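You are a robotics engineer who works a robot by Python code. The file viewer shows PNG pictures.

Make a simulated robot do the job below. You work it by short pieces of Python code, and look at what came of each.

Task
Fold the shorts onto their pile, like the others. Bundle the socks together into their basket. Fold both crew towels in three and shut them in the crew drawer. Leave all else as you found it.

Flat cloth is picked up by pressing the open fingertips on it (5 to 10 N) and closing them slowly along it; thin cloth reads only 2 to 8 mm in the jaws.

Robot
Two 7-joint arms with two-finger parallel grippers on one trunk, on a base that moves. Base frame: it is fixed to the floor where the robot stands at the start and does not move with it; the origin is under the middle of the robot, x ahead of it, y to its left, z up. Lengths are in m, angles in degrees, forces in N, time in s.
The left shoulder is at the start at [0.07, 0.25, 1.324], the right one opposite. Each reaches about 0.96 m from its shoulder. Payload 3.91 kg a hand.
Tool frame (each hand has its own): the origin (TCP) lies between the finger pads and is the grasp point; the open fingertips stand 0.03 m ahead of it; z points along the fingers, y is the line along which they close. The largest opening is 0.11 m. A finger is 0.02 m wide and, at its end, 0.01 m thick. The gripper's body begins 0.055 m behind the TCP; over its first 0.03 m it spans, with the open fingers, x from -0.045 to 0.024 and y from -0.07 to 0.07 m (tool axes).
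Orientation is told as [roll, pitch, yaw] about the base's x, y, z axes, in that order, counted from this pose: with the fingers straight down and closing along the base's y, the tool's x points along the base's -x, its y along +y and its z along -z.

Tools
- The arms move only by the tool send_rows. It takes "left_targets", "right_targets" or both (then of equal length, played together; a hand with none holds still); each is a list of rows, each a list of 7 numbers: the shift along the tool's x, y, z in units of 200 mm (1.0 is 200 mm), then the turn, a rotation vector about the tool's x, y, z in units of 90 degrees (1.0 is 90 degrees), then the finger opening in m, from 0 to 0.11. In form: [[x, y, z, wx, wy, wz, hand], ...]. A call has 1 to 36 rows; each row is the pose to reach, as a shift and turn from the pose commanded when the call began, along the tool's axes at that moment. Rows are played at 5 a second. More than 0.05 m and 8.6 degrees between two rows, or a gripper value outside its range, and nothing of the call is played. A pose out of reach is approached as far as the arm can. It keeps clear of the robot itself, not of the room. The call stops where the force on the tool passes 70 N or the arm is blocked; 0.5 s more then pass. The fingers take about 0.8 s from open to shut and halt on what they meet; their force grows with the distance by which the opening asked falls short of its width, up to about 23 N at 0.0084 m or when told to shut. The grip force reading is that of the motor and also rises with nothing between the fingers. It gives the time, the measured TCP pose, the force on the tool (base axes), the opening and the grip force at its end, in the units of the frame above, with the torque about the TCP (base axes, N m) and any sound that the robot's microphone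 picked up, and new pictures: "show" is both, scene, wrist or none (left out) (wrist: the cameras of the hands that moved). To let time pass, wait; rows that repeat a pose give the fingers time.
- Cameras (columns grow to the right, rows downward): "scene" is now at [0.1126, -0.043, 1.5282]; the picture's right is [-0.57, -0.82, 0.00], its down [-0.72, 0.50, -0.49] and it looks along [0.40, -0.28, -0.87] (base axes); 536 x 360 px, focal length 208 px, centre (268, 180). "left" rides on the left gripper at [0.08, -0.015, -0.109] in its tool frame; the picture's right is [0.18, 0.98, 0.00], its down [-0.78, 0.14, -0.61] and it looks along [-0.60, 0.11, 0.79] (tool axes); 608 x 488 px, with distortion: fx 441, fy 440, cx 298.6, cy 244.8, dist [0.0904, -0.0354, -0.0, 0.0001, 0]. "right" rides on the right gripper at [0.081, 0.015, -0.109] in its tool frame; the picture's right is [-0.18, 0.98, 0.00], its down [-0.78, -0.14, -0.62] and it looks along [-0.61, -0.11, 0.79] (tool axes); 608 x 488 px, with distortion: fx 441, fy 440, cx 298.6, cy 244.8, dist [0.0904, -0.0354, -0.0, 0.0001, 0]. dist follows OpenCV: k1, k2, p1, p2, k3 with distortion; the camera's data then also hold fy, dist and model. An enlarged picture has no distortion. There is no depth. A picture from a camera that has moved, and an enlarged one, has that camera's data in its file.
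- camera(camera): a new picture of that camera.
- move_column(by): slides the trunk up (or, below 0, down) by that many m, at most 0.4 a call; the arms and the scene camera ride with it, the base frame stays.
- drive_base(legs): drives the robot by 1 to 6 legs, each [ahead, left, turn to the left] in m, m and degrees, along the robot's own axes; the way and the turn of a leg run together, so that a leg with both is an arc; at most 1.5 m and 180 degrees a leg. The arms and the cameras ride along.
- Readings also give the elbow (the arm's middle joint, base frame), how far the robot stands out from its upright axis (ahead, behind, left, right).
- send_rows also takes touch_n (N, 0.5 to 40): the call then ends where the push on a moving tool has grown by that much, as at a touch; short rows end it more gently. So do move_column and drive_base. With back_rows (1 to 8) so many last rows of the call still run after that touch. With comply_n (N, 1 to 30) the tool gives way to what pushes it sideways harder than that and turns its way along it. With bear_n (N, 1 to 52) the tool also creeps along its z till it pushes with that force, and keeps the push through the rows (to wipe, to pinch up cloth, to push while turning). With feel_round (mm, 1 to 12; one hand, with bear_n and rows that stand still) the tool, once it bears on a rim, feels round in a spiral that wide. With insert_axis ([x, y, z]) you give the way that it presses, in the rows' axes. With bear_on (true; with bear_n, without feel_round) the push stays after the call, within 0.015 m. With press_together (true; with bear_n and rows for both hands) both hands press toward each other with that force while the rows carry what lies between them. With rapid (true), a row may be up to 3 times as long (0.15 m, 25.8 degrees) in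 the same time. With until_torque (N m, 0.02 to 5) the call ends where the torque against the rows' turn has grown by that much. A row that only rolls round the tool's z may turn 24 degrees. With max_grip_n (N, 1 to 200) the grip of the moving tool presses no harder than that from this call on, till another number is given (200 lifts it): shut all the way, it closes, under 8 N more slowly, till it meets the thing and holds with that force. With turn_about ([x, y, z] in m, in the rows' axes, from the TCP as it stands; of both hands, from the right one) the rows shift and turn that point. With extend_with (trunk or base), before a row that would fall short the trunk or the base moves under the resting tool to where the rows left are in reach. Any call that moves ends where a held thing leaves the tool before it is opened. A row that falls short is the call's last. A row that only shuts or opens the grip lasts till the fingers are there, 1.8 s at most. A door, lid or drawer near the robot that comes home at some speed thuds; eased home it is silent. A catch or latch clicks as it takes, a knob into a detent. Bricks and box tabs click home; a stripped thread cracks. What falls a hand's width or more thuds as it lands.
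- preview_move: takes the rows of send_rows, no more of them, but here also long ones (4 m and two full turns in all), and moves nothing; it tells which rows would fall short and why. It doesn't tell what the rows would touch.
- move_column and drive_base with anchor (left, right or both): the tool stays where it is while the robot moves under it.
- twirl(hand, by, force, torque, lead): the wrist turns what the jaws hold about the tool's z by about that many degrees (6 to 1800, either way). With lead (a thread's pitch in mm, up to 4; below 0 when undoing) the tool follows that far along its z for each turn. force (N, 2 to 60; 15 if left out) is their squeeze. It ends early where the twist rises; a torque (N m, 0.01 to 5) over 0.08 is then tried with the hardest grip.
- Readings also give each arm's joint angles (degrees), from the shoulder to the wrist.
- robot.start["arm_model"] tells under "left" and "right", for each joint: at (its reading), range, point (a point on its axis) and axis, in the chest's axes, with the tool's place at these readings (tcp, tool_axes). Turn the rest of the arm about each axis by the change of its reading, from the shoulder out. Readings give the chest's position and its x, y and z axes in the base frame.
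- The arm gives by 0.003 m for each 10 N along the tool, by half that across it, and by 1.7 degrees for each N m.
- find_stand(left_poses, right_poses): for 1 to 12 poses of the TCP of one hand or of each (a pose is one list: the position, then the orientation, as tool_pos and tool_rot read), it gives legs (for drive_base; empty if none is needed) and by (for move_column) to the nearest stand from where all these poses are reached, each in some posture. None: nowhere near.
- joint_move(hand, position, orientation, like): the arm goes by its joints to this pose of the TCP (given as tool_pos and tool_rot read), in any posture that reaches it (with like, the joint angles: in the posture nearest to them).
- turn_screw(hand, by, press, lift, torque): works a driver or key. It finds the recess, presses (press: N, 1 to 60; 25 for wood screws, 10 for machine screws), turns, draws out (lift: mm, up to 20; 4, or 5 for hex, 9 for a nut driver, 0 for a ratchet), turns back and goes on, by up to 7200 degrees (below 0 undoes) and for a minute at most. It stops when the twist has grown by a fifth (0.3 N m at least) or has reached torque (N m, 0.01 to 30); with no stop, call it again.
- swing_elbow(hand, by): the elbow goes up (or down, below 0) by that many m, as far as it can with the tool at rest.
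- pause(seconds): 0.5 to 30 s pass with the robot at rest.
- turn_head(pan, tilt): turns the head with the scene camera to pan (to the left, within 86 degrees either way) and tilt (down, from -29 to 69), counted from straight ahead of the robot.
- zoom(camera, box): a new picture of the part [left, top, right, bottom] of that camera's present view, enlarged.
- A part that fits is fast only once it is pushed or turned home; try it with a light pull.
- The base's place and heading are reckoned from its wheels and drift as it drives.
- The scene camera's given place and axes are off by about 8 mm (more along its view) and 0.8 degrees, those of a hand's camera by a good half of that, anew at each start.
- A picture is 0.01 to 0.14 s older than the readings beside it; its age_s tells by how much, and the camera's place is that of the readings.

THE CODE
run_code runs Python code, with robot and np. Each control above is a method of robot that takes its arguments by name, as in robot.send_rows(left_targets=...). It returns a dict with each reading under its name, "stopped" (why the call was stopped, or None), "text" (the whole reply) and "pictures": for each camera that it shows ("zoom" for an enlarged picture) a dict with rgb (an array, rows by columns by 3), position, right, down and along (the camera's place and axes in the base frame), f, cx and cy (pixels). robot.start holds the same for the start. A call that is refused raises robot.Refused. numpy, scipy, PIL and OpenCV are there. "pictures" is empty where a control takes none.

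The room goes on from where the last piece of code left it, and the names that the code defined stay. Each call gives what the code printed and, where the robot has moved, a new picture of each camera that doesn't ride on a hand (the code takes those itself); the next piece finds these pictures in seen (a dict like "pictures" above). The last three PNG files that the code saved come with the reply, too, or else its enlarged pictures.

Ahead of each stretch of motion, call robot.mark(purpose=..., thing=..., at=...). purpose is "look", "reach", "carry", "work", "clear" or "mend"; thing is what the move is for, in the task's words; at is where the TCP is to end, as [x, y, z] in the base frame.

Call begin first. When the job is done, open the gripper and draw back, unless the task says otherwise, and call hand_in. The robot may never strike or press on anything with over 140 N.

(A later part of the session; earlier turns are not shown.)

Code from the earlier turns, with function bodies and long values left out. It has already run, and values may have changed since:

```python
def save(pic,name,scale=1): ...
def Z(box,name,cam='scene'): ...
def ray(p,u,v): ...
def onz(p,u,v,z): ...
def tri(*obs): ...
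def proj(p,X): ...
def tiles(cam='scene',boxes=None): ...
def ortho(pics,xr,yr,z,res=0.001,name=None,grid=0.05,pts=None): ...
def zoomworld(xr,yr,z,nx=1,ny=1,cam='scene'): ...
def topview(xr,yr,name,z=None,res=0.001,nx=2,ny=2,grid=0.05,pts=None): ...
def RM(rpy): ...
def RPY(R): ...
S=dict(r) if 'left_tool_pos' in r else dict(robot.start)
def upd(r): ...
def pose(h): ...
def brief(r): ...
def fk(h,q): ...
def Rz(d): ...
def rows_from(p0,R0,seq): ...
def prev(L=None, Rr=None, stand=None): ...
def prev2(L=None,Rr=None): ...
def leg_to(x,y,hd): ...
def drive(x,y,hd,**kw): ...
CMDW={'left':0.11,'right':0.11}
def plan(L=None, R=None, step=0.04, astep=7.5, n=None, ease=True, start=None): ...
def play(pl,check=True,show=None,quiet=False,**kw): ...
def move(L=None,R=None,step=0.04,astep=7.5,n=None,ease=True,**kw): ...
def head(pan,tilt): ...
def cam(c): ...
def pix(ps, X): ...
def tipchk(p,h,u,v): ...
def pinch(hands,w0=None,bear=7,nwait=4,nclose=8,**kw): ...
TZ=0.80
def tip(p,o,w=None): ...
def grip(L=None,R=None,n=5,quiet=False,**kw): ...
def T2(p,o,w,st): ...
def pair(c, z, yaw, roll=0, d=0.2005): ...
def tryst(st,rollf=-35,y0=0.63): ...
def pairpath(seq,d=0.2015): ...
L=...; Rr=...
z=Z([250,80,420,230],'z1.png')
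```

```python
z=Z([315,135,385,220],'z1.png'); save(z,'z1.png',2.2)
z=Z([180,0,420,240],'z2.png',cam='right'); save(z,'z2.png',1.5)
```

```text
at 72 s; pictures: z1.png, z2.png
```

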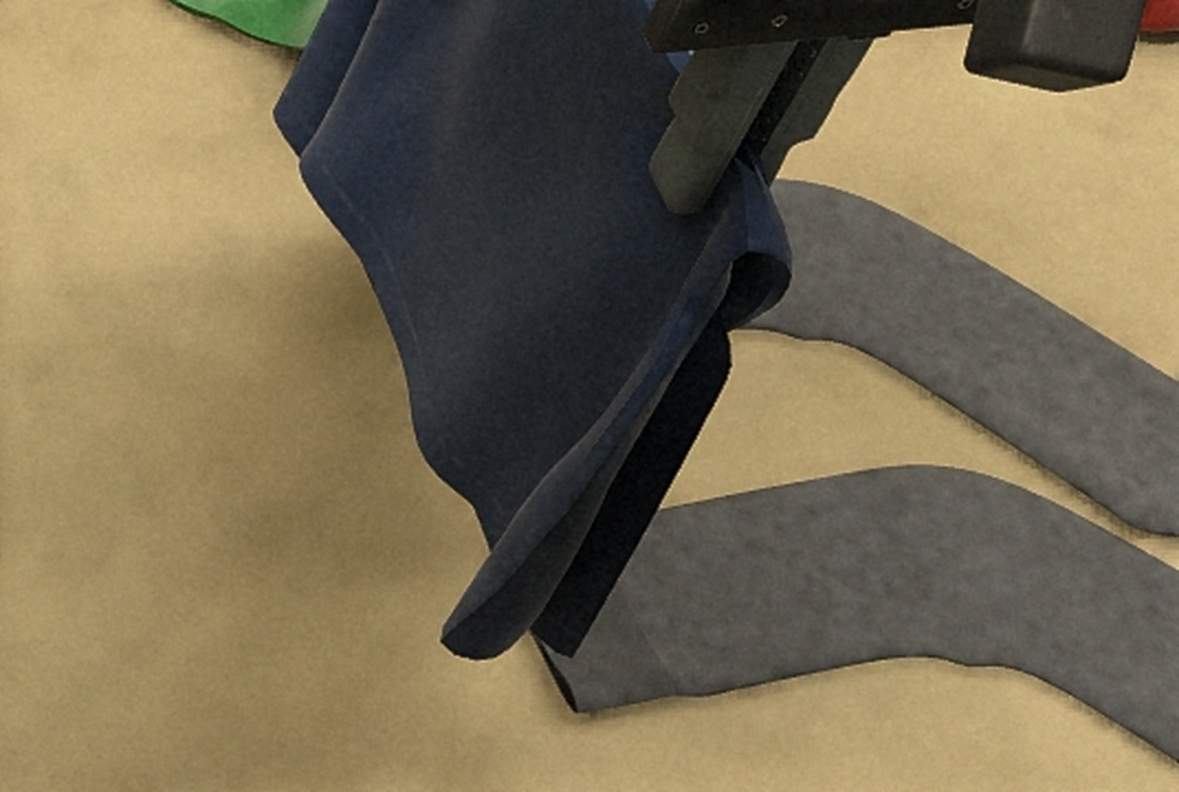

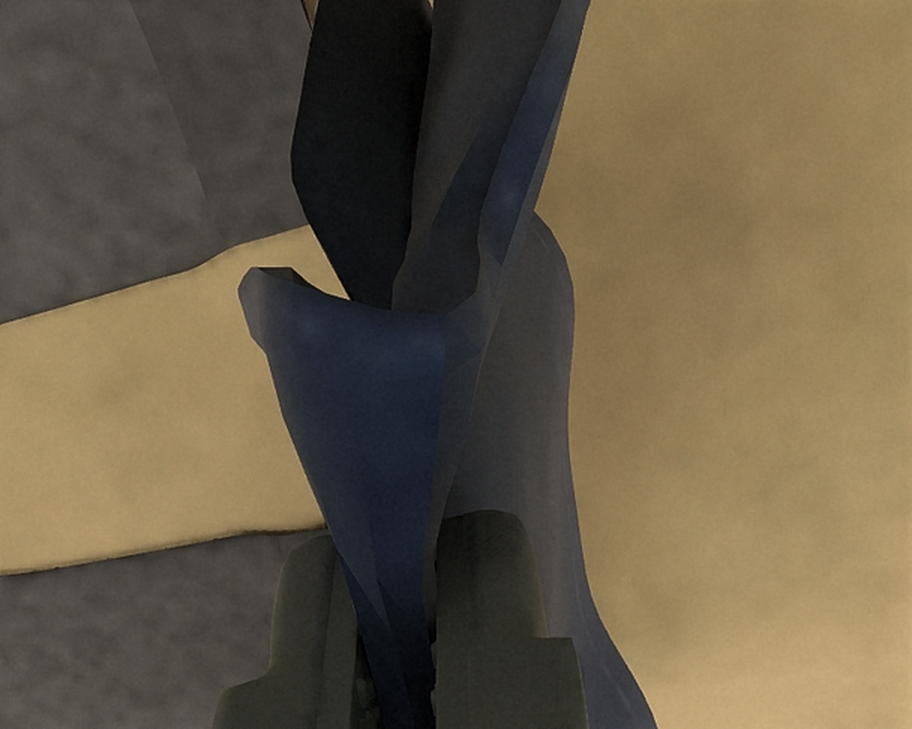

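```python
robot.mark(purpose='carry',thing='shorts',at=[0.785,0.63,1.10])
pl,Rl,_=pose('left')
r=move(L=[(pl+np.array([-0.006,0.0005,0.002]),Rl,0)],n=1)
r=drive(0.08,0.96,-22); brief(r)
M5=topview((0.38,1.1),(0.4,1.3),'m1.png',z=0.828,res=0.0008,nx=2,ny=2)
```

```text
t 73.1 stopped: None
  left [0.8234, -0.1118, 1.1052] [0.5, 0.3, -4.6] F [-0.3, 0.0, -1.5] w 0.0109 g 18.7 el [0.6511, 0.221, 1.2838] q [83.3, -8.5, -71.7, 29.4, 69.9, -93.8, 61.4]
  right [0.6261, -0.0977, 1.1058] [-0.1, 0.3, -5.2] F [0.5, 0.0, -1.0] w 0.007 g 15.2 el [0.309, -0.285, 1.2459] q [76.5, 30.6, -75.4, 97.3, 79.2, -99.1, 39.8]
  # left joints allow a turn about the tool's z of: [230.0, -110.0]
base [0.0783, 0.9581, -22.7] [0.83, 0.29, 0.32, 0.51]
t 77.3 stopped: None
  left [0.7758, 0.6252, 1.1048] [0.5, 0.3, 2.3] F [0.2, 0.3, -1.1] w 0.0109 g 18.4 el [0.5648, 0.935, 1.284] q [83.3, -8.6, -71.7, 29.3, 69.9, -93.7, 61.4]
  right [0.5787, 0.6162, 1.1052] [0.0, 0.3, 1.6] F [0.6, -0.1, -1.0] w 0.007 g 15.6 el [0.2869, 0.3919, 1.245] q [76.5, 30.6, -75.4, 97.4, 79.2, -99.1, 39.9]
at 77 s; pictures: scene, m1.png
```

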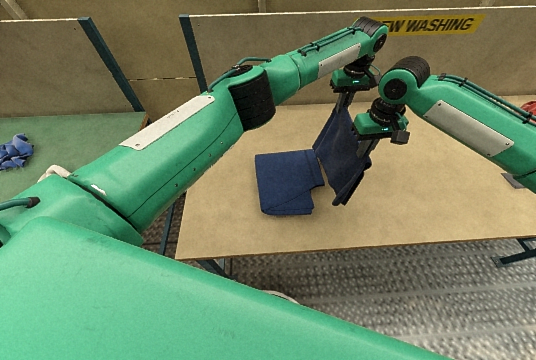

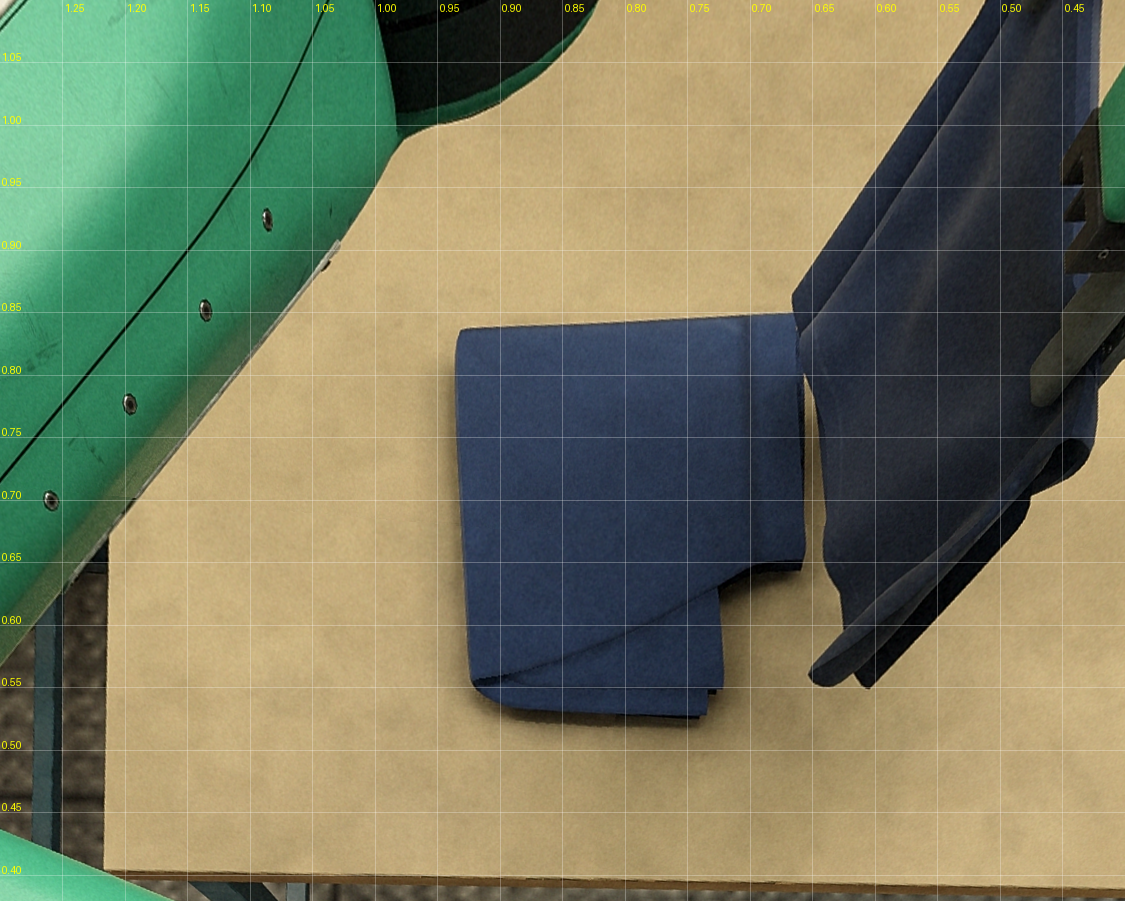

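```python
robot.mark(purpose='carry',thing='shorts',at=[0.79,0.90,0.89])
L,Rr=pairpath([((0.70,0.66),1.05,2.5,-4,0),((0.698,0.76),0.965,2.5,-16,0),((0.693,0.865),0.878,2.5,-30,0)],d=0.1985)
r=move(L=L,R=Rr,step=0.02,astep=4.5)
save(cam('left'),'l.png');save(cam('right'),'r.png');M6=topview((0.38,1.1),(0.4,1.3),'m1.png',z=0.835,res=0.0008,nx=2,ny=2)
```

```text
t 81.6 stopped: None
  left [0.7914, 0.8864, 0.9036] [-30.3, 0.2, 2.5] F [-2.0, 0.3, -0.4] w 0.0109 g 18.5 el [0.5579, 1.274, 1.115] q [48.7, 37.7, -59.9, 77.0, 77.1, -59.9, 51.8]
  right [0.5934, 0.8766, 0.9041] [-30.0, 0.2, 2.4] F [2.7, -0.5, 0.2] w 0.007 g 15.1 el [0.4059, 0.6598, 1.162] q [65.9, -12.6, -101.1, 68.7, 54.9, -103.1, 60.7]
  # left joints allow a turn about the tool's z of: [220.0, -120.0]
  # right joints allow a turn about the tool's z of: [130.0, -240.0]
at 82 s; pictures: scene, l.png, r.png, m1.png
```

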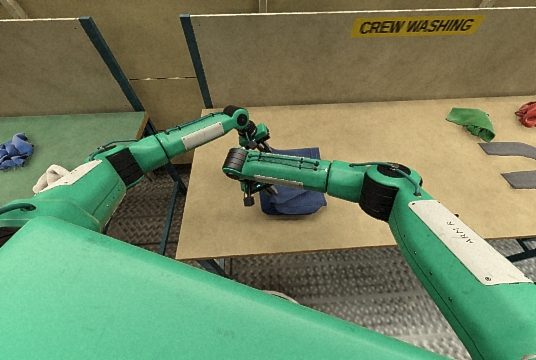

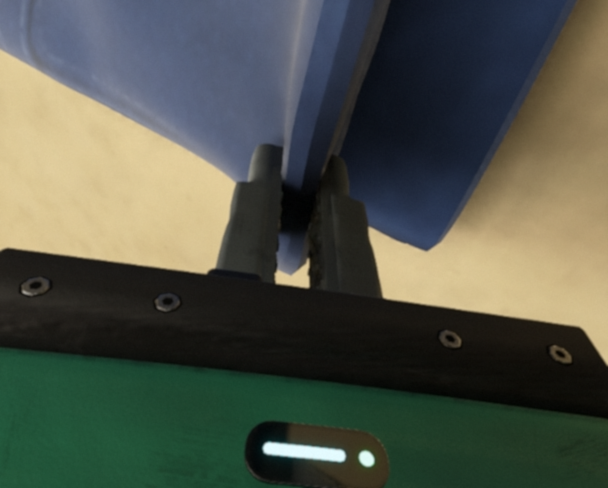

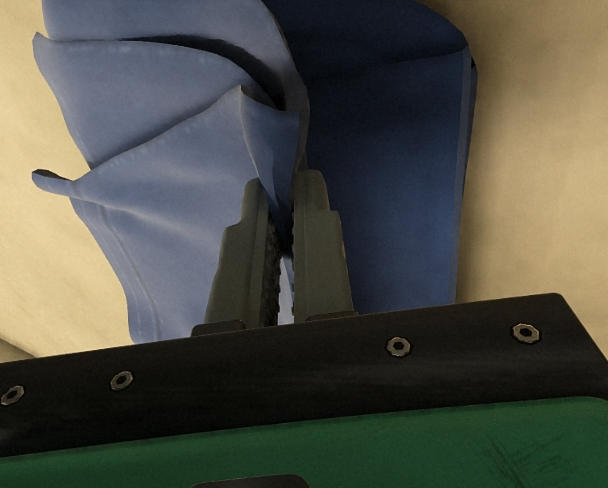

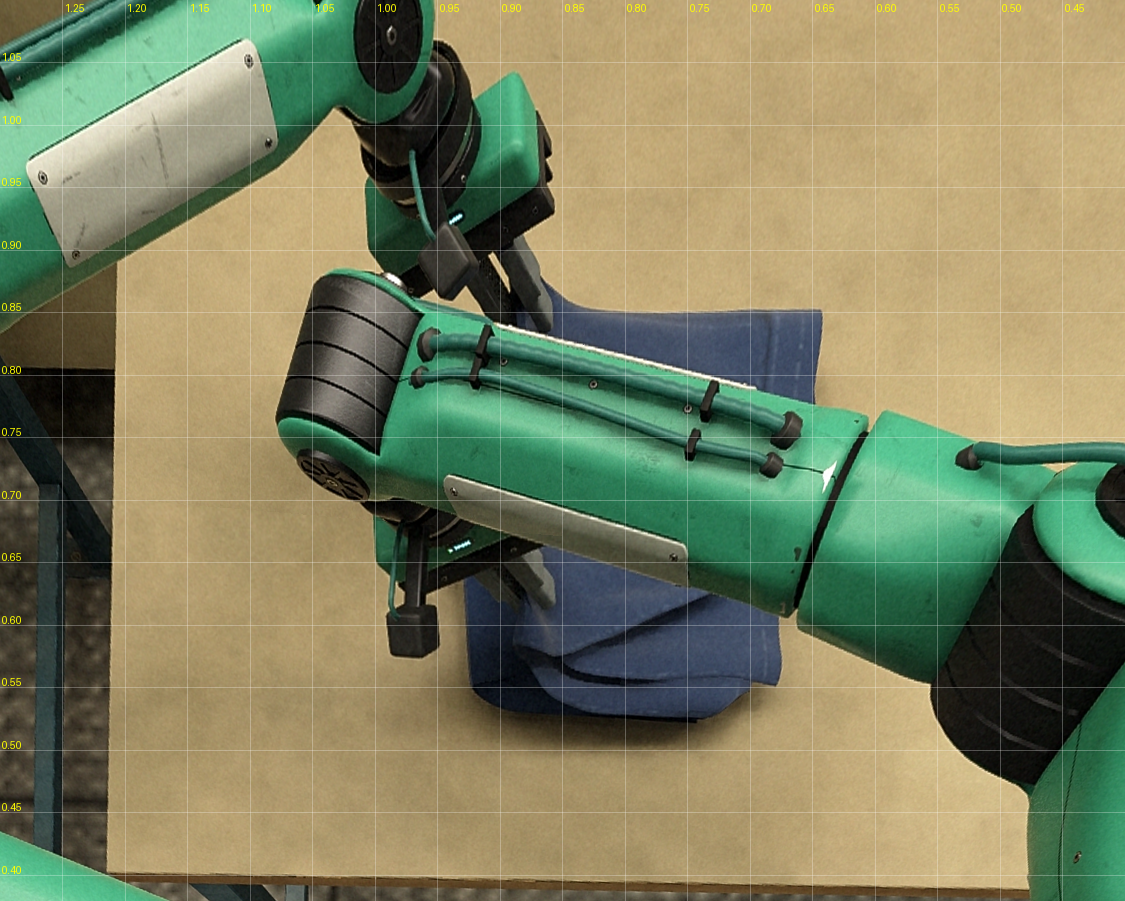

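```python
L,Rr=pairpath([((0.690,0.892),0.852,2.5,-36,0)],d=0.1975)
r=move(L=L,R=Rr,step=0.015,astep=4.5)
if r:
    robot.mark(purpose='clear',thing='shorts',at=[0.78,0.95,0.97])
    L,Rr=pairpath([((0.690,0.896),0.857,2.5,-36,0.035),((0.689,0.925),0.885,2.5,-30,0.04),((0.688,0.93),0.93,2.5,-15,0.05)],d=0.1975)
    r=move(L=L,R=Rr,step=0.015,astep=4.5)
save(cam('left'),'l.png');save(cam('right'),'r.png');M6=topview((0.38,1.1),(0.4,1.3),'m1.png',z=0.84,res=0.0008,nx=2,ny=2)
```

```text
t 83.2 stopped: None
  left [0.7873, 0.9147, 0.8768] [-35.9, -0.3, 2.3] F [-0.1, 0.1, 0.1] w 0.0109 g 18.7 el [0.5371, 1.2999, 1.0998] q [42.9, 40.4, -56.6, 76.8, 82.0, -53.7, 43.6]
  right [0.5911, 0.9055, 0.8761] [-36.2, 0.0, 2.6] F [2.3, -1.3, 0.9] w 0.007 g 15.0 el [0.4009, 0.7149, 1.149] q [62.6, -20.1, -105.5, 58.5, 52.1, -104.1, 60.3]
  # left joints allow a turn about the tool's z of: [210.0, -130.0]
  # right joints allow a turn about the tool's z of: [100.0, -90.0]
t 86.2 stopped: None
  left [0.7876, 0.9385, 0.9586] [-14.9, 0.2, 2.9] F [0.5, 0.1, -0.1] w 0.0497 g 0.1 el [0.575, 1.295, 1.1591] q [56.0, 42.5, -63.7, 84.3, 72.7, -76.1, 61.0]
  right [0.5884, 0.934, 0.9586] [-14.9, -0.2, 2.7] F [0.2, 0.0, 0.2] w 0.05 g 0.1 el [0.4081, 0.655, 1.168] q [66.3, -12.0, -91.2, 75.2, 59.3, -100.7, 61.8]
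  # left joints allow a turn about the tool's z of: [230.0, -140.0]
  # right joints allow a turn about the tool's z of: [120.0, -240.0]
at 86 s; pictures: scene, l.png, r.png, m1.png
```

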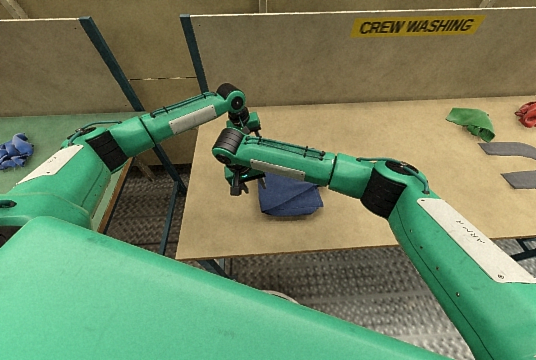

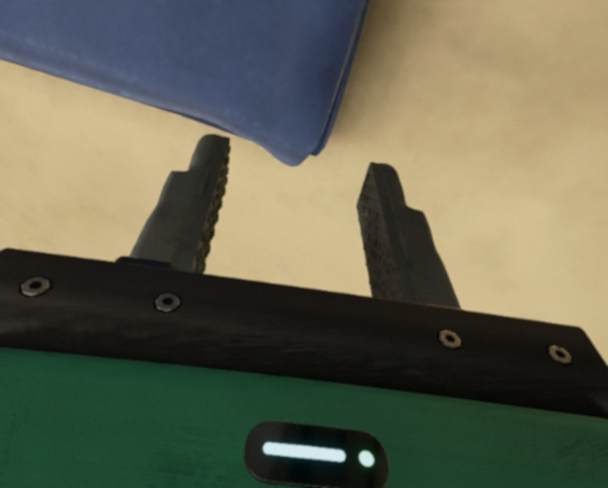

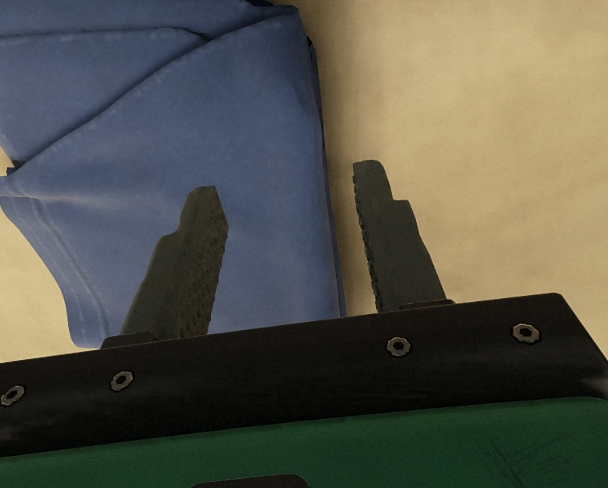

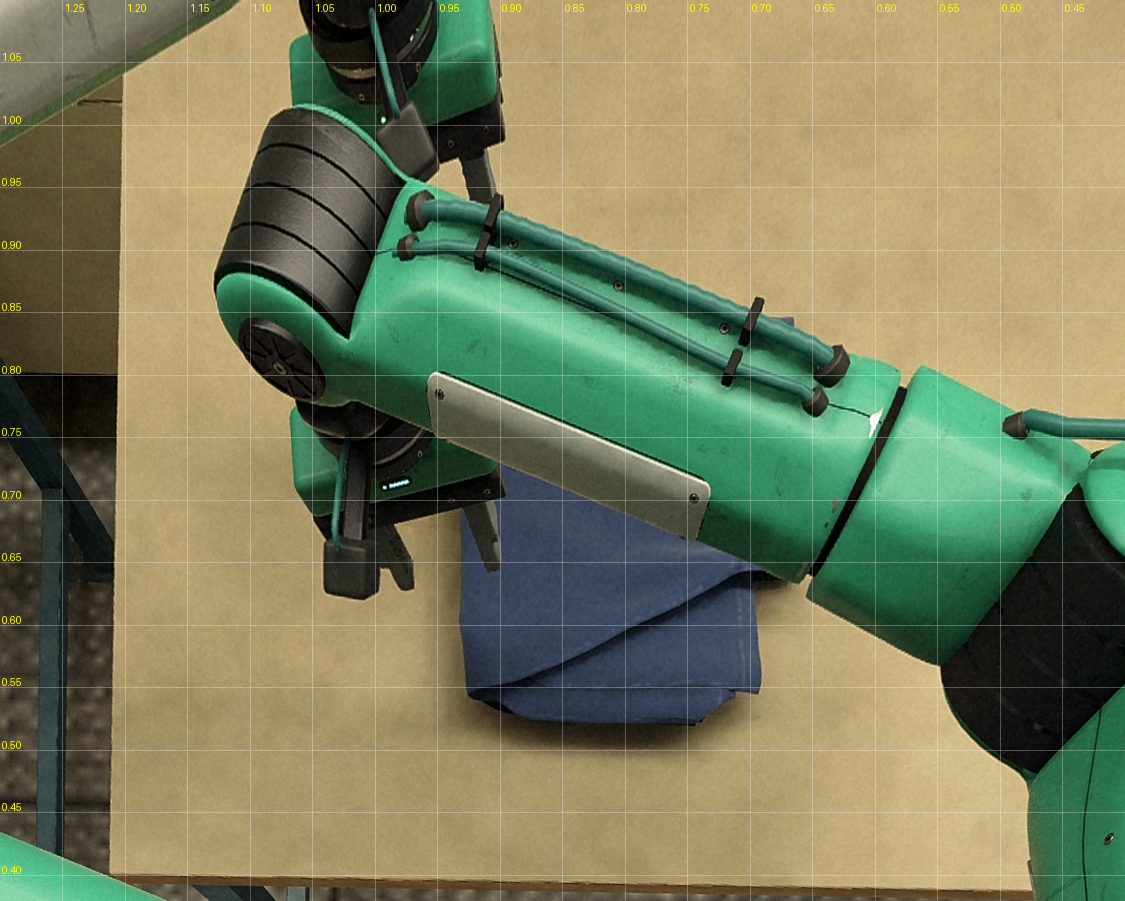

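```python
def rf(p,yaw=0,roll=0,pitch=0):
    bx,by,bh=S['robot x, y, heading']; q=Rz(bh)@np.array(p,float)+np.array([bx,by,0]); return q,[roll,pitch,yaw+bh]
robot.mark(purpose='clear',thing='shorts',at=[0.38,0.51,0.98])
r=move(L=[(*rf([0.6,0.27,0.98],10),0.06),(*rf([0.56,0.28,0.98],0),0.06)],R=[(*rf([0.5,0.0,0.99],15),0.06),(*rf([0.45,-0.30,0.98],0),0.06)])
M6=topview((0.42,1.0),(0.5,1.1),'m1.png',z=0.84,res=0.0006,nx=2,ny=2)
z=Z([240,135,345,230],'z1.png'); save(z,'z1.png',2)
z=Z([0,110,120,200],'z2.png')
```

```text
t 90.0 stopped: None
  left [0.7028, 1.0006, 0.9798] [-0.1, -0.1, -22.8] F [0.6, 0.2, 0.0] w 0.0609 g 0.0 el [0.5631, 1.347, 1.188] q [57.7, 51.2, -69.8, 102.8, 69.4, -88.4, 48.4]
  right [0.3757, 0.5075, 0.9803] [0.1, 0.0, -22.8] F [0.1, 0.1, 0.1] w 0.0598 g 0.0 el [0.0591, 0.3151, 1.2119] q [54.5, 62.8, -73.8, 121.8, 68.2, -84.8, 57.6]
  # left joints allow a turn about the tool's z of: [220.0, -140.0]
  # right joints allow a turn about the tool's z of: [120.0, -230.0]
at 90 s; pictures: scene, m1.png, z1.png, z2.png
```

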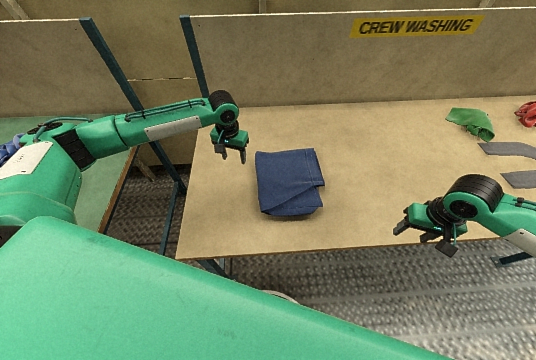

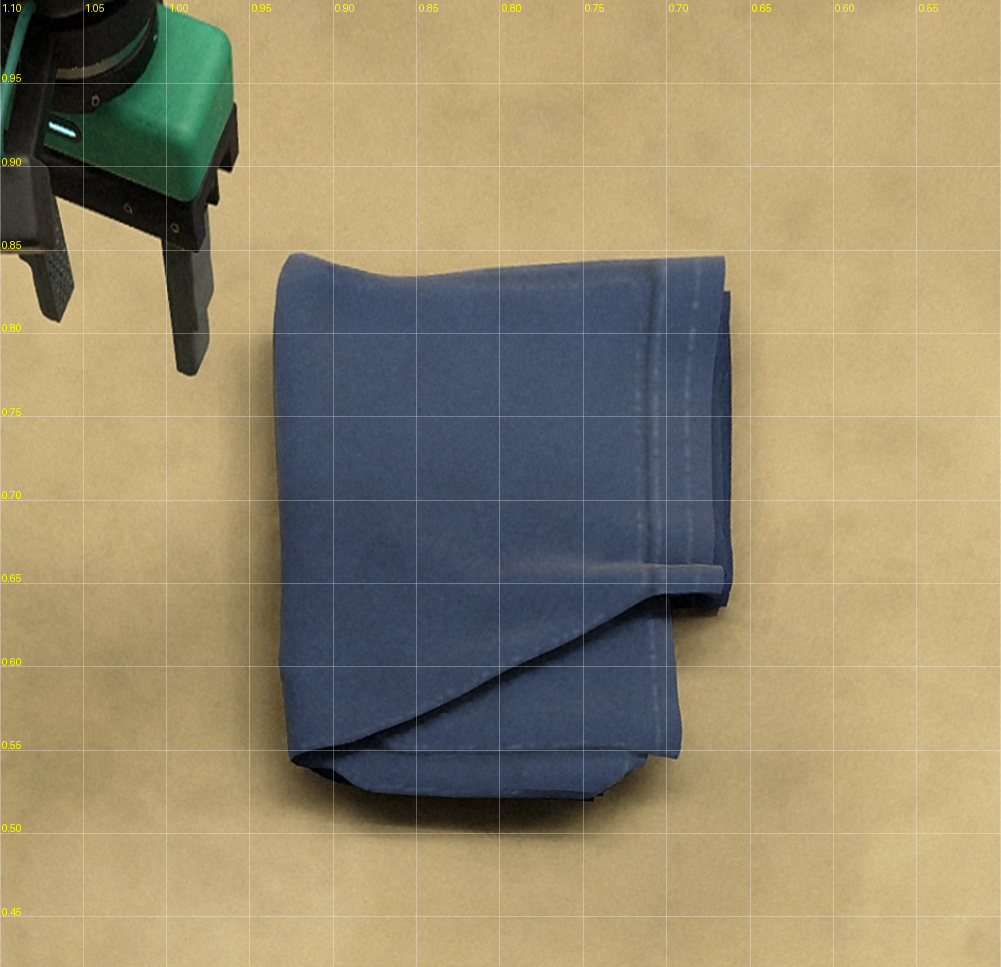

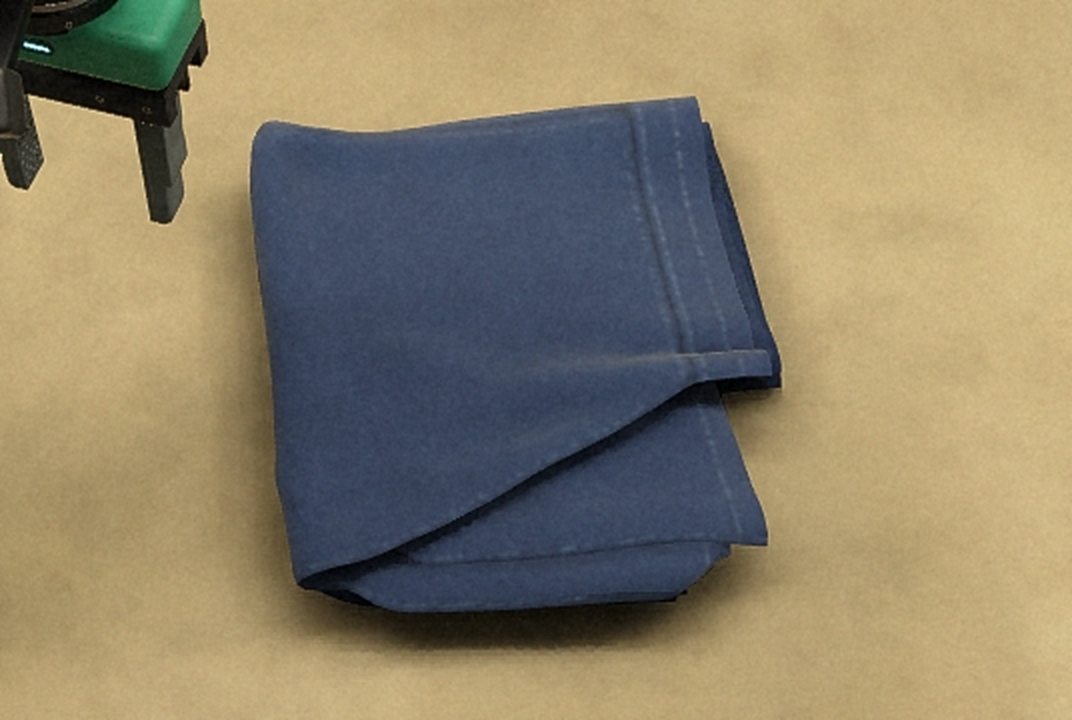

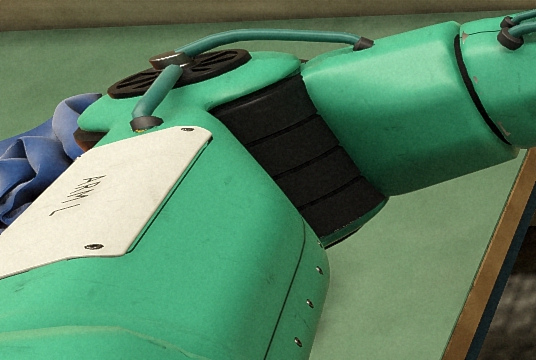

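```python
robot.mark(purpose='reach',thing='socks',at=[0.68,0.0,0.98])
r=drive(0.12,-0.25,0); brief(r)
r=head(0,55)
M7=topview((0.33,1.2),(-0.9,0.15),'m1.png',res=0.0009,nx=2,ny=3)
```

```text
base [0.1247, -0.2745, -0.4] [0.62, 0.29, 0.63, 0.67]
t 96.3 stopped: None
  left [0.687, 0.0109, 0.9799] [-0.1, -0.1, -0.3] F [0.7, 0.5, -0.1] w 0.0609 g 0.0 el [0.4251, 0.276, 1.1881] q [57.7, 51.2, -69.8, 102.8, 69.4, -88.4, 48.4]
  right [0.5736, -0.5698, 0.9806] [0.0, -0.1, -0.2] F [0.2, 0.1, 0.1] w 0.0598 g 0.2 el [0.356, -0.8699, 1.212] q [54.5, 62.8, -73.8, 121.8, 68.2, -84.8, 57.6]
at 98 s; pictures: scene, m1.png
```

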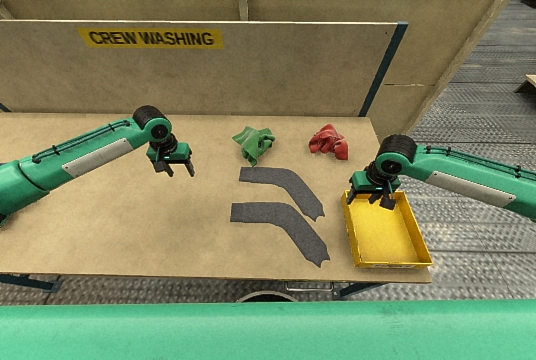

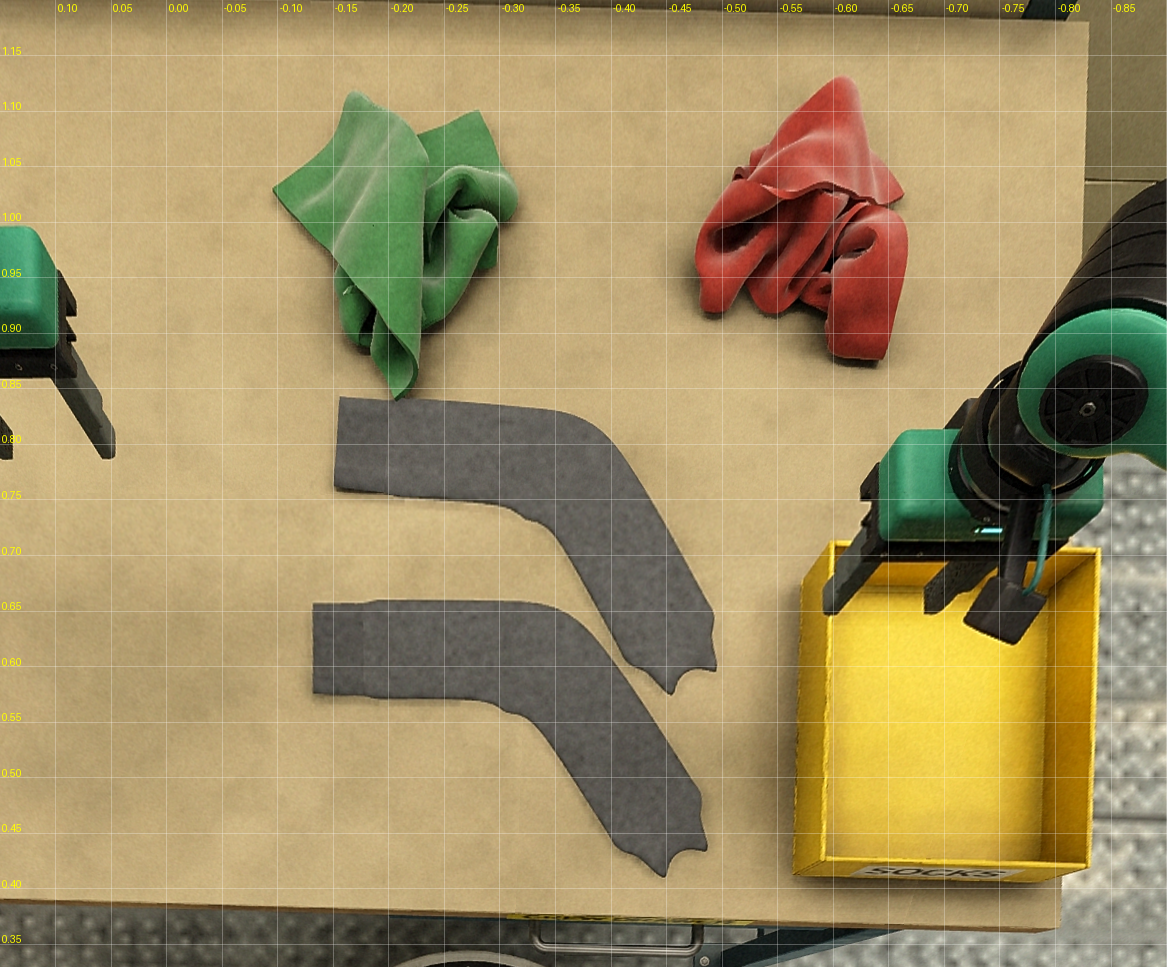

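```python
DEL={'left':np.array([-0.001,0.002,-0.006]),'right':np.array([0.0065,0.0056,-0.006])}
def wcam(h):
    p=dict(cam(h)); p['position']=np.array(p['position'])+pose(h)[1]@DEL[h]; return p
def wmap(h,name,z=None,half=0.13,res=0.0004,c=None):
    p=wcam(h); P,R,w=pose(h); t=P+0.03*R[:,2]; c=t if c is None else c
    pts=[t+R[:,1]*s*(w/2+0.005) for s in(-1,1)]
    ortho([p],(c[0]-half,c[0]+half),(c[1]-half,c[1]+half),TZ+0.002 if z is None else z,res,name,0.02,pts); return p
robot.mark(purpose='reach',thing='socks',at=[0.795,-0.19,0.88])
r=move(L=[tip([0.76,-0.13,0.90],[0,0,-3],0.045),tip([0.795,-0.19,0.85],[0,0,-4.7],0.045)],R=[tip([0.61,-0.48,0.92],[0,0,-35],0.045),tip([0.63,-0.45,0.85],[0,0,-62],0.045)])
a=wmap('left','l.png');b=wmap('right','r.png')
```

```text
t 100.1 stopped: None
  left [0.7949, -0.1904, 0.8797] [-0.1, 0.1, -4.9] F [0.0, 0.4, -0.2] w 0.0458 g 0.1 el [0.533, 0.0711, 1.1311] q [59.5, 16.5, -75.6, 65.9, 61.4, -82.3, 43.1]
  right [0.6296, -0.4507, 0.8799] [0.0, 0.2, -61.8] F [-0.1, -0.1, 0.3] w 0.0458 g 0.0 el [0.4261, -0.761, 1.104] q [45.8, 39.1, -71.5, 103.9, 55.1, -86.7, 121.6]
  # left joints allow a turn about the tool's z of: [220.0, -160.0]
  # right joints allow a turn about the tool's z of: [110.0, -310.0]
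at 100 s; pictures: scene, l.png, r.png
```

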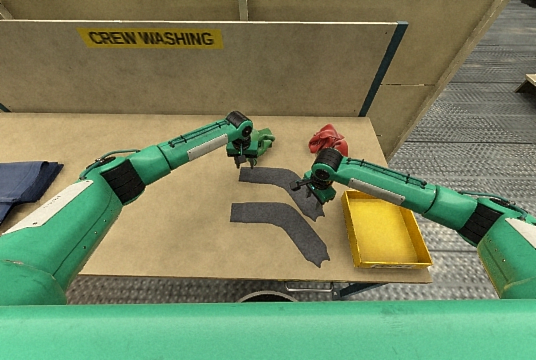

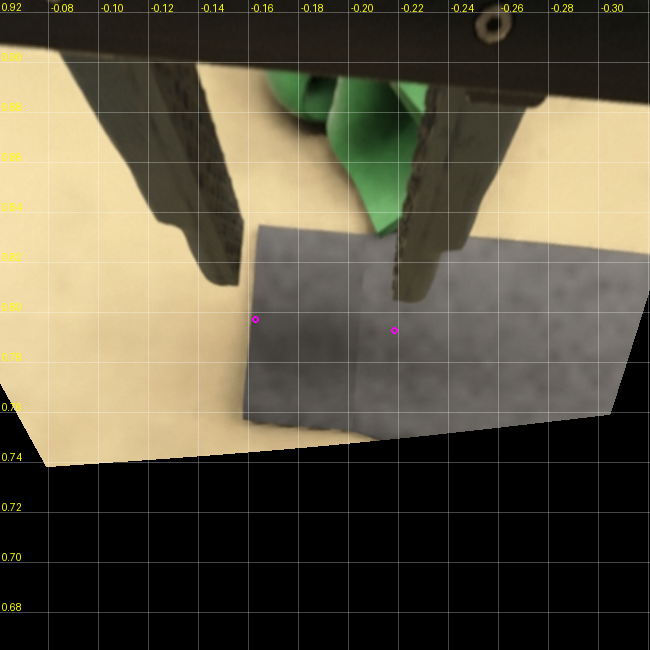

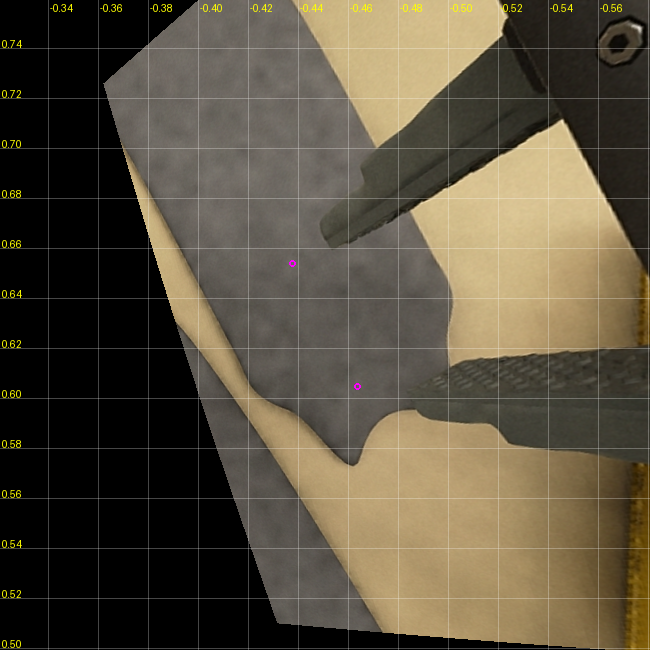

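```python
def pinch2(sh,bear=7,nwait=5,nclose=9,**kw):
    # sh: {hand: -1|0|+1}: which finger (tool y side) stays still
    a={}
    for h,s in sh.items():
        w=CMDW[h]; ws=np.linspace(w,0,nclose+1)[1:]
        dy=lambda x: float(s*(w-max(x,0.006))/2/0.2)
        a[h+'_targets']=[[0,0,0,0,0,0,float(w)]]*nwait+[[0,dy(x),0,0,0,0,float(x)] for x in ws]+[[0,dy(0),0,0,0,0,0.0]]*2
        CMDW[h]=0.0
    r=upd(robot.send_rows(**a,bear_n=bear,**kw)); brief(r); return r
robot.mark(purpose='reach',thing='socks',at=[0.793,-0.196,0.832])
r=move(L=[tip([0.793,-0.196,0.808],[0,0,-4.7],0.045)],R=[tip([0.632,-0.451,0.806],[0,0,-62],0.045)],step=0.02,quiet=True)
r=pinch2({'left':-1,'right':1},bear=6.5)
save(cam('left'),'l.png');save(cam('right'),'r.png')
```

```text
t 105.6 stopped: None
  left [0.7926, -0.214, 0.8305] [0.4, -0.2, -4.3] F [0.6, 1.8, 6.9] w 0.0042 g 22.9 el [0.5289, 0.034, 1.1099] q [56.6, 11.2, -76.4, 57.9, 58.3, -78.0, 42.3]
  right [0.6493, -0.4419, 0.8308] [0.0, -0.1, -62.1] F [-1.5, 0.0, 5.9] w 0.0035 g 23.0 el [0.432, -0.7372, 1.086] q [44.5, 34.8, -73.2, 94.7, 52.6, -82.0, 118.8]
  # left joints allow a turn about the tool's z of: [210.0, -160.0]
  # right joints allow a turn about the tool's z of: [100.0, -300.0]
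at 106 s; pictures: scene, l.png, r.png
```

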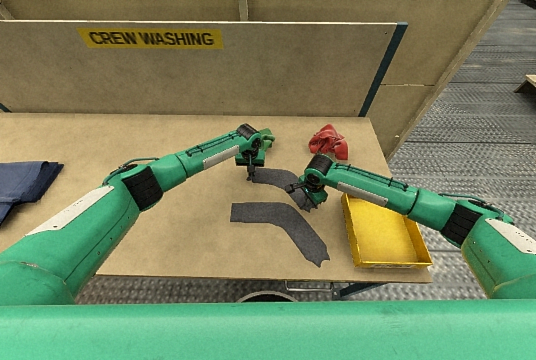

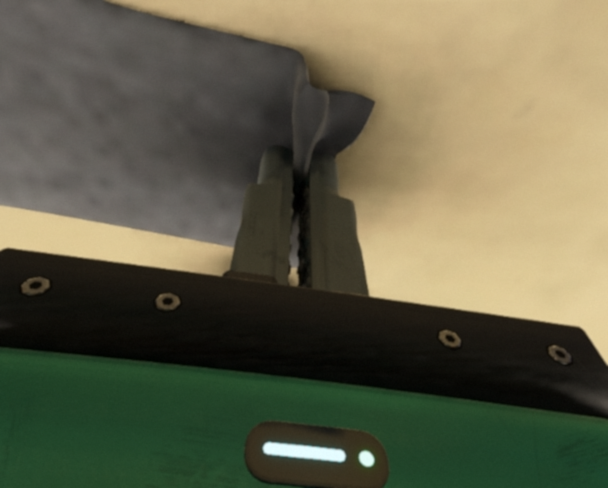

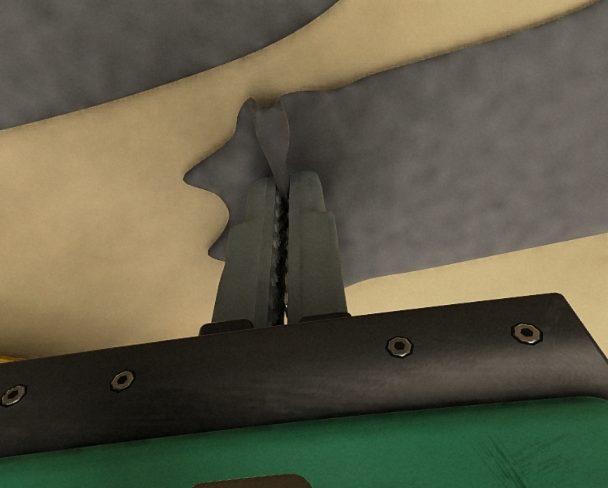

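```python
robot.mark(purpose='carry',thing='socks',at=[0.612,-0.193,0.845])
fl=np.array([0.612,-0.193]);fr=np.array([0.485,-0.430]);nn=np.array([0.92,-0.38])
def at(p,k,z): return [*(p+k*nn),z]
r=move(L=[tip([0.775,-0.222,0.865],[0,0,-4.7],0),tip(at(fl,0.125,0.915),[0,0,-3],0),tip(at(fl,0.06,0.875),[0,0,-2],0),tip(at(fl,0.005,0.822),[0,0,-1],0)],
       R=[tip([0.635,-0.452,0.865],[0,0,-62],0),tip(at(fr,0.125,0.915),[0,0,-60],0),tip(at(fr,0.06,0.875),[0,0,-59],0),tip(at(fr,0.005,0.822),[0,0,-58],0)],step=0.022)
save(cam('left'),'l.png');save(cam('right'),'r.png');M8=topview((0.35,0.9),(-0.65,0.0),'m1.png',res=0.0007,nx=1,ny=2)
```

```text
t 109.0 stopped: None
  left [0.6156, -0.1947, 0.8485] [-0.4, 0.0, -1.2] F [0.3, 0.2, -0.1] w 0.0042 g 23.5 el [0.464, 0.144, 1.079] q [46.9, 27.7, -78.3, 98.6, 51.4, -85.5, 67.5]
  right [0.4899, -0.4308, 0.8497] [-0.3, -0.1, -58.3] F [0.1, 0.1, 0.3] w 0.0035 g 23.1 el [0.3741, -0.78, 1.0779] q [35.9, 42.7, -78.0, 120.1, 43.5, -86.9, 132.5]
  # left joints allow a turn about the tool's z of: [250.0, -150.0]
  # right joints allow a turn about the tool's z of: [110.0, -340.0]
at 109 s; pictures: scene, l.png, r.png, m1.png
```

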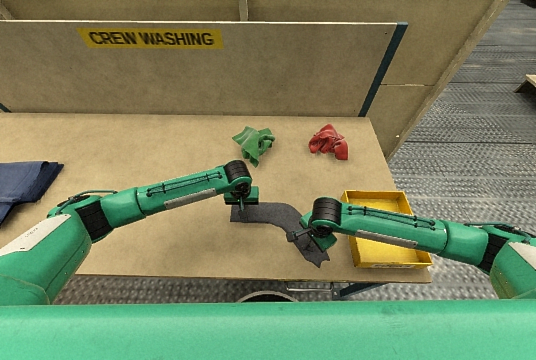

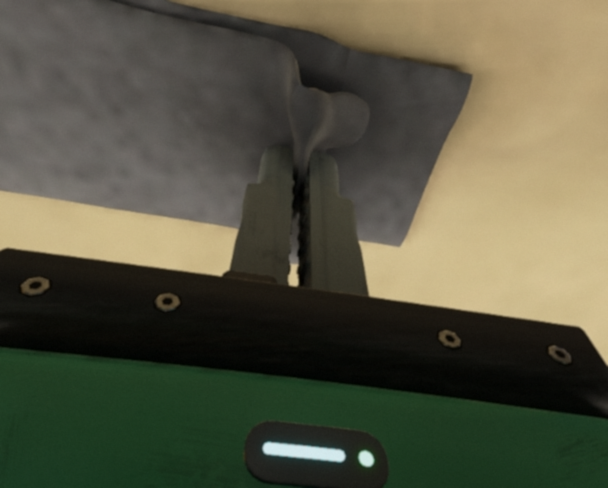

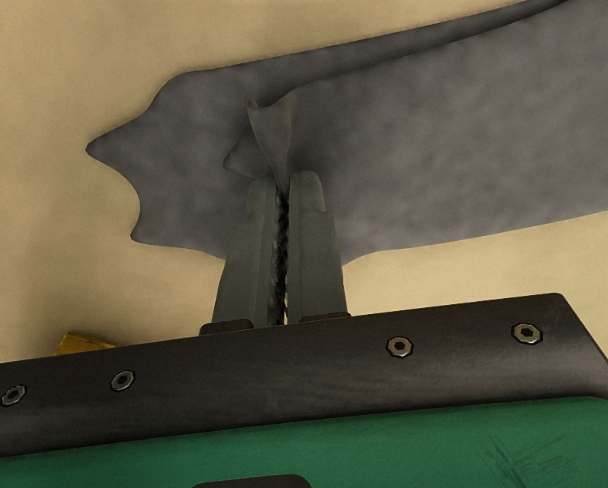

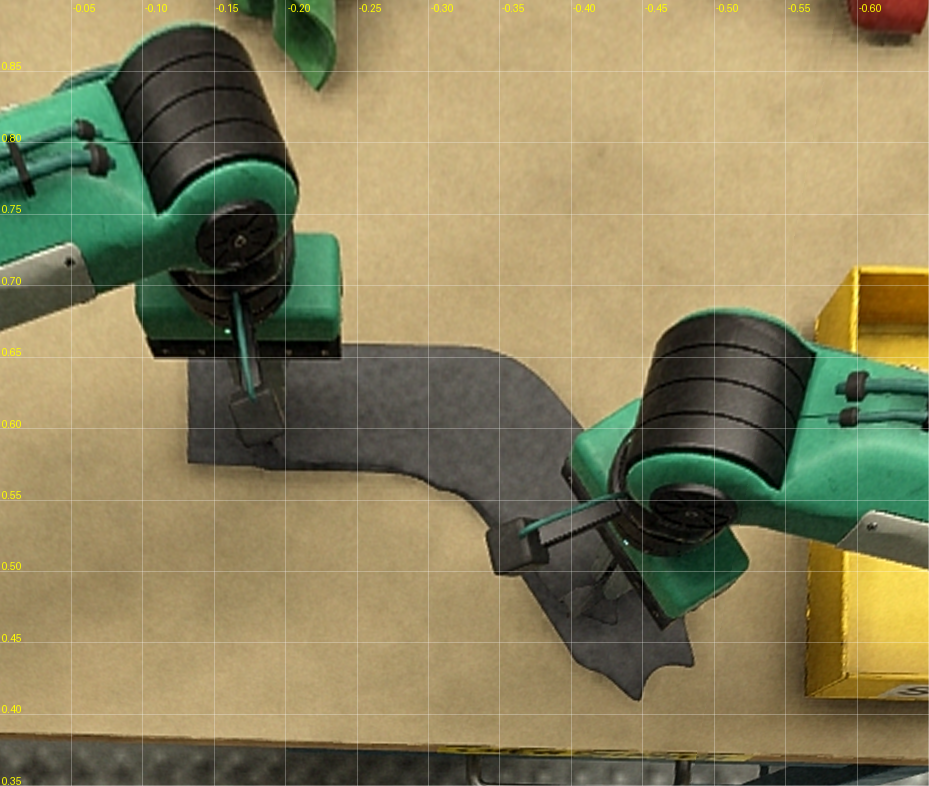

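```python
ul=Rz(-1)@np.array([0,1,0.]); ur=-Rz(-58)@np.array([0,1,0.])
Fl=np.array([0.611,-0.193,0.8065]);Fr=np.array([0.484,-0.429,0.806]); up=np.array([0,0,1.])
r=move(L=[tip(Fl,[0,0,-1],0)],R=[tip(Fr,[0,0,-58],0)],step=0.012,quiet=True)
robot.mark(purpose='clear',thing='socks',at=[0.61,-0.13,0.93])
r=move(L=[tip(Fl+ul*0.019,[0,0,-1],0.046)],R=[tip(Fr+ur*0.019,[0,0,-58],0.046)],n=6,ease=False)
r=move(L=[tip(Fl+ul*0.022+up*0.03,[0,0,-1],0.046),tip([0.60,-0.04,0.92],[0,0,0],0.06)],R=[tip(Fr+ur*0.022+up*0.03,[0,0,-58],0.046),tip([0.50,-0.47,0.91],[0,0,-50],0.06)],step=0.03)
save(cam('right'),'r.png');M8=topview((0.35,0.9),(-0.65,0.0),'m1.png',res=0.0007,nx=1,ny=2)
```

```text
t 111.7 stopped: None
  left [0.6113, -0.174, 0.8369] [0.2, 0.0, -0.8] F [0.2, 0.2, 0.1] w 0.0462 g 0.0 el [0.4559, 0.16, 1.0802] q [46.3, 30.1, -79.2, 99.2, 51.1, -84.0, 67.2]
  right [0.4679, -0.439, 0.8359] [-0.1, 0.0, -57.9] F [0.2, 0.1, 0.1] w 0.0462 g 0.0 el [0.3567, -0.79, 1.0751] q [33.3, 44.4, -79.1, 121.5, 40.6, -85.0, 132.9]
  # left joints allow a turn about the tool's z of: [260.0, -160.0]
  # right joints allow a turn about the tool's z of: [110.0, -340.0]
t 114.4 stopped: None
  left [0.6, -0.04, 0.9481] [-0.3, -0.1, 0.2] F [0.1, 0.3, -0.2] w 0.0592 g 0.0 el [0.4041, 0.2772, 1.16] q [50.1, 51.4, -71.2, 116.2, 62.5, -87.9, 61.6]
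  right [0.5, -0.4694, 0.9399] [0.0, -0.1, -50.0] F [0.1, 0.0, 0.0] w 0.0592 g 0.1 el [0.3772, -0.8201, 1.1309] q [42.8, 50.5, -73.1, 129.7, 54.4, -92.0, 123.7]
  # left joints allow a turn about the tool's z of: [240.0, -130.0]
  # right joints allow a turn about the tool's z of: [70.0, -310.0]
at 114 s; pictures: scene, r.png, m1.png
```

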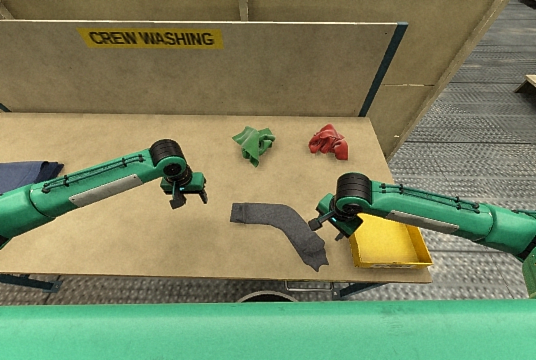

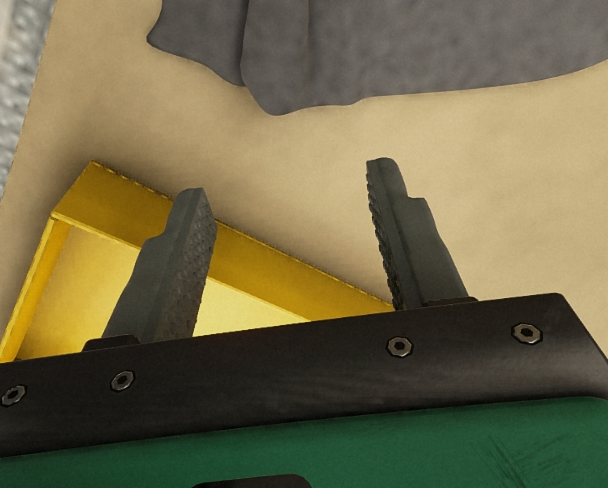

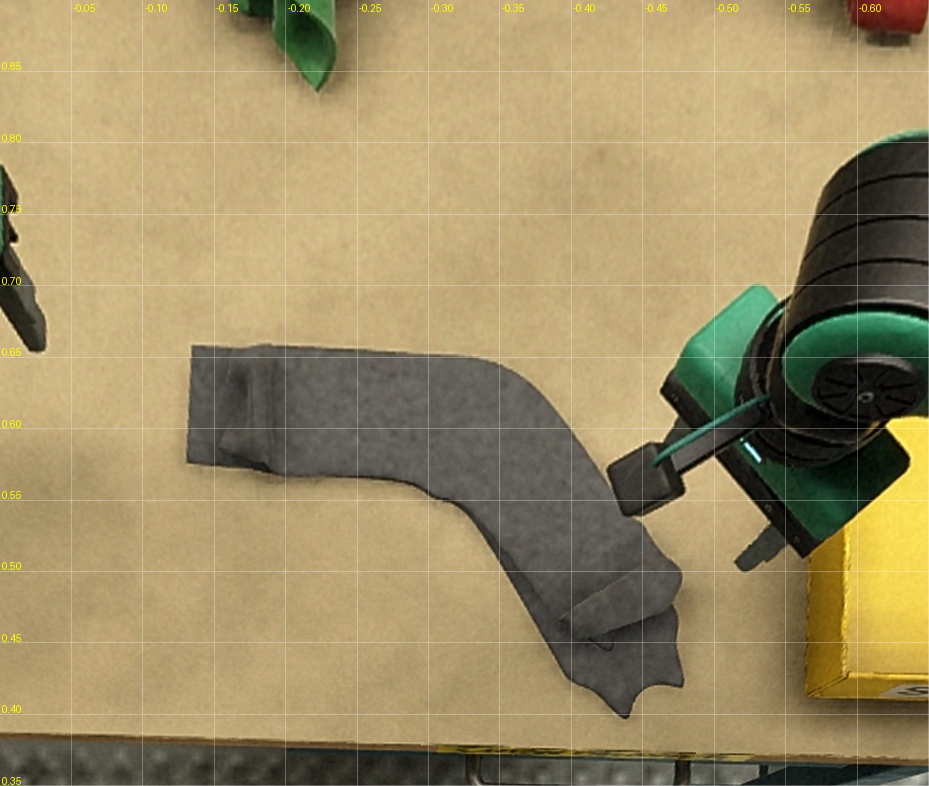

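```python
robot.mark(purpose='reach',thing='socks',at=[0.465,-0.434,0.835])
r=move(R=[tip([0.467,-0.436,0.85],[0,0,-58],0.062),tip([0.465,-0.434,0.812],[0,0,-58],0.062)],step=0.022,quiet=True)
save(cam('right'),'a.png')
r=pinch2({'right':1},bear=8.5,nwait=6,nclose=10)
save(cam('right'),'r.png')
```

```text
t 125.3 stopped: None
  left [0.5996, -0.0395, 0.9484] [-0.4, -0.2, 0.2] F [0.2, 0.2, -0.1] w 0.0592 g 0.1 el [0.4041, 0.2772, 1.16] q [50.1, 51.4, -71.2, 116.1, 62.5, -87.9, 61.6]
  right [0.4887, -0.42, 0.8312] [0.4, 0.1, -58.0] F [-1.2, 0.0, 9.1] w 0.0084 g 5.1 el [0.371, -0.7709, 1.0671] q [34.4, 41.0, -78.6, 117.8, 41.2, -85.0, 132.1]
  # right joints allow a turn about the tool's z of: [110.0, -340.0]
at 125 s; pictures: scene, a.png, r.png
```

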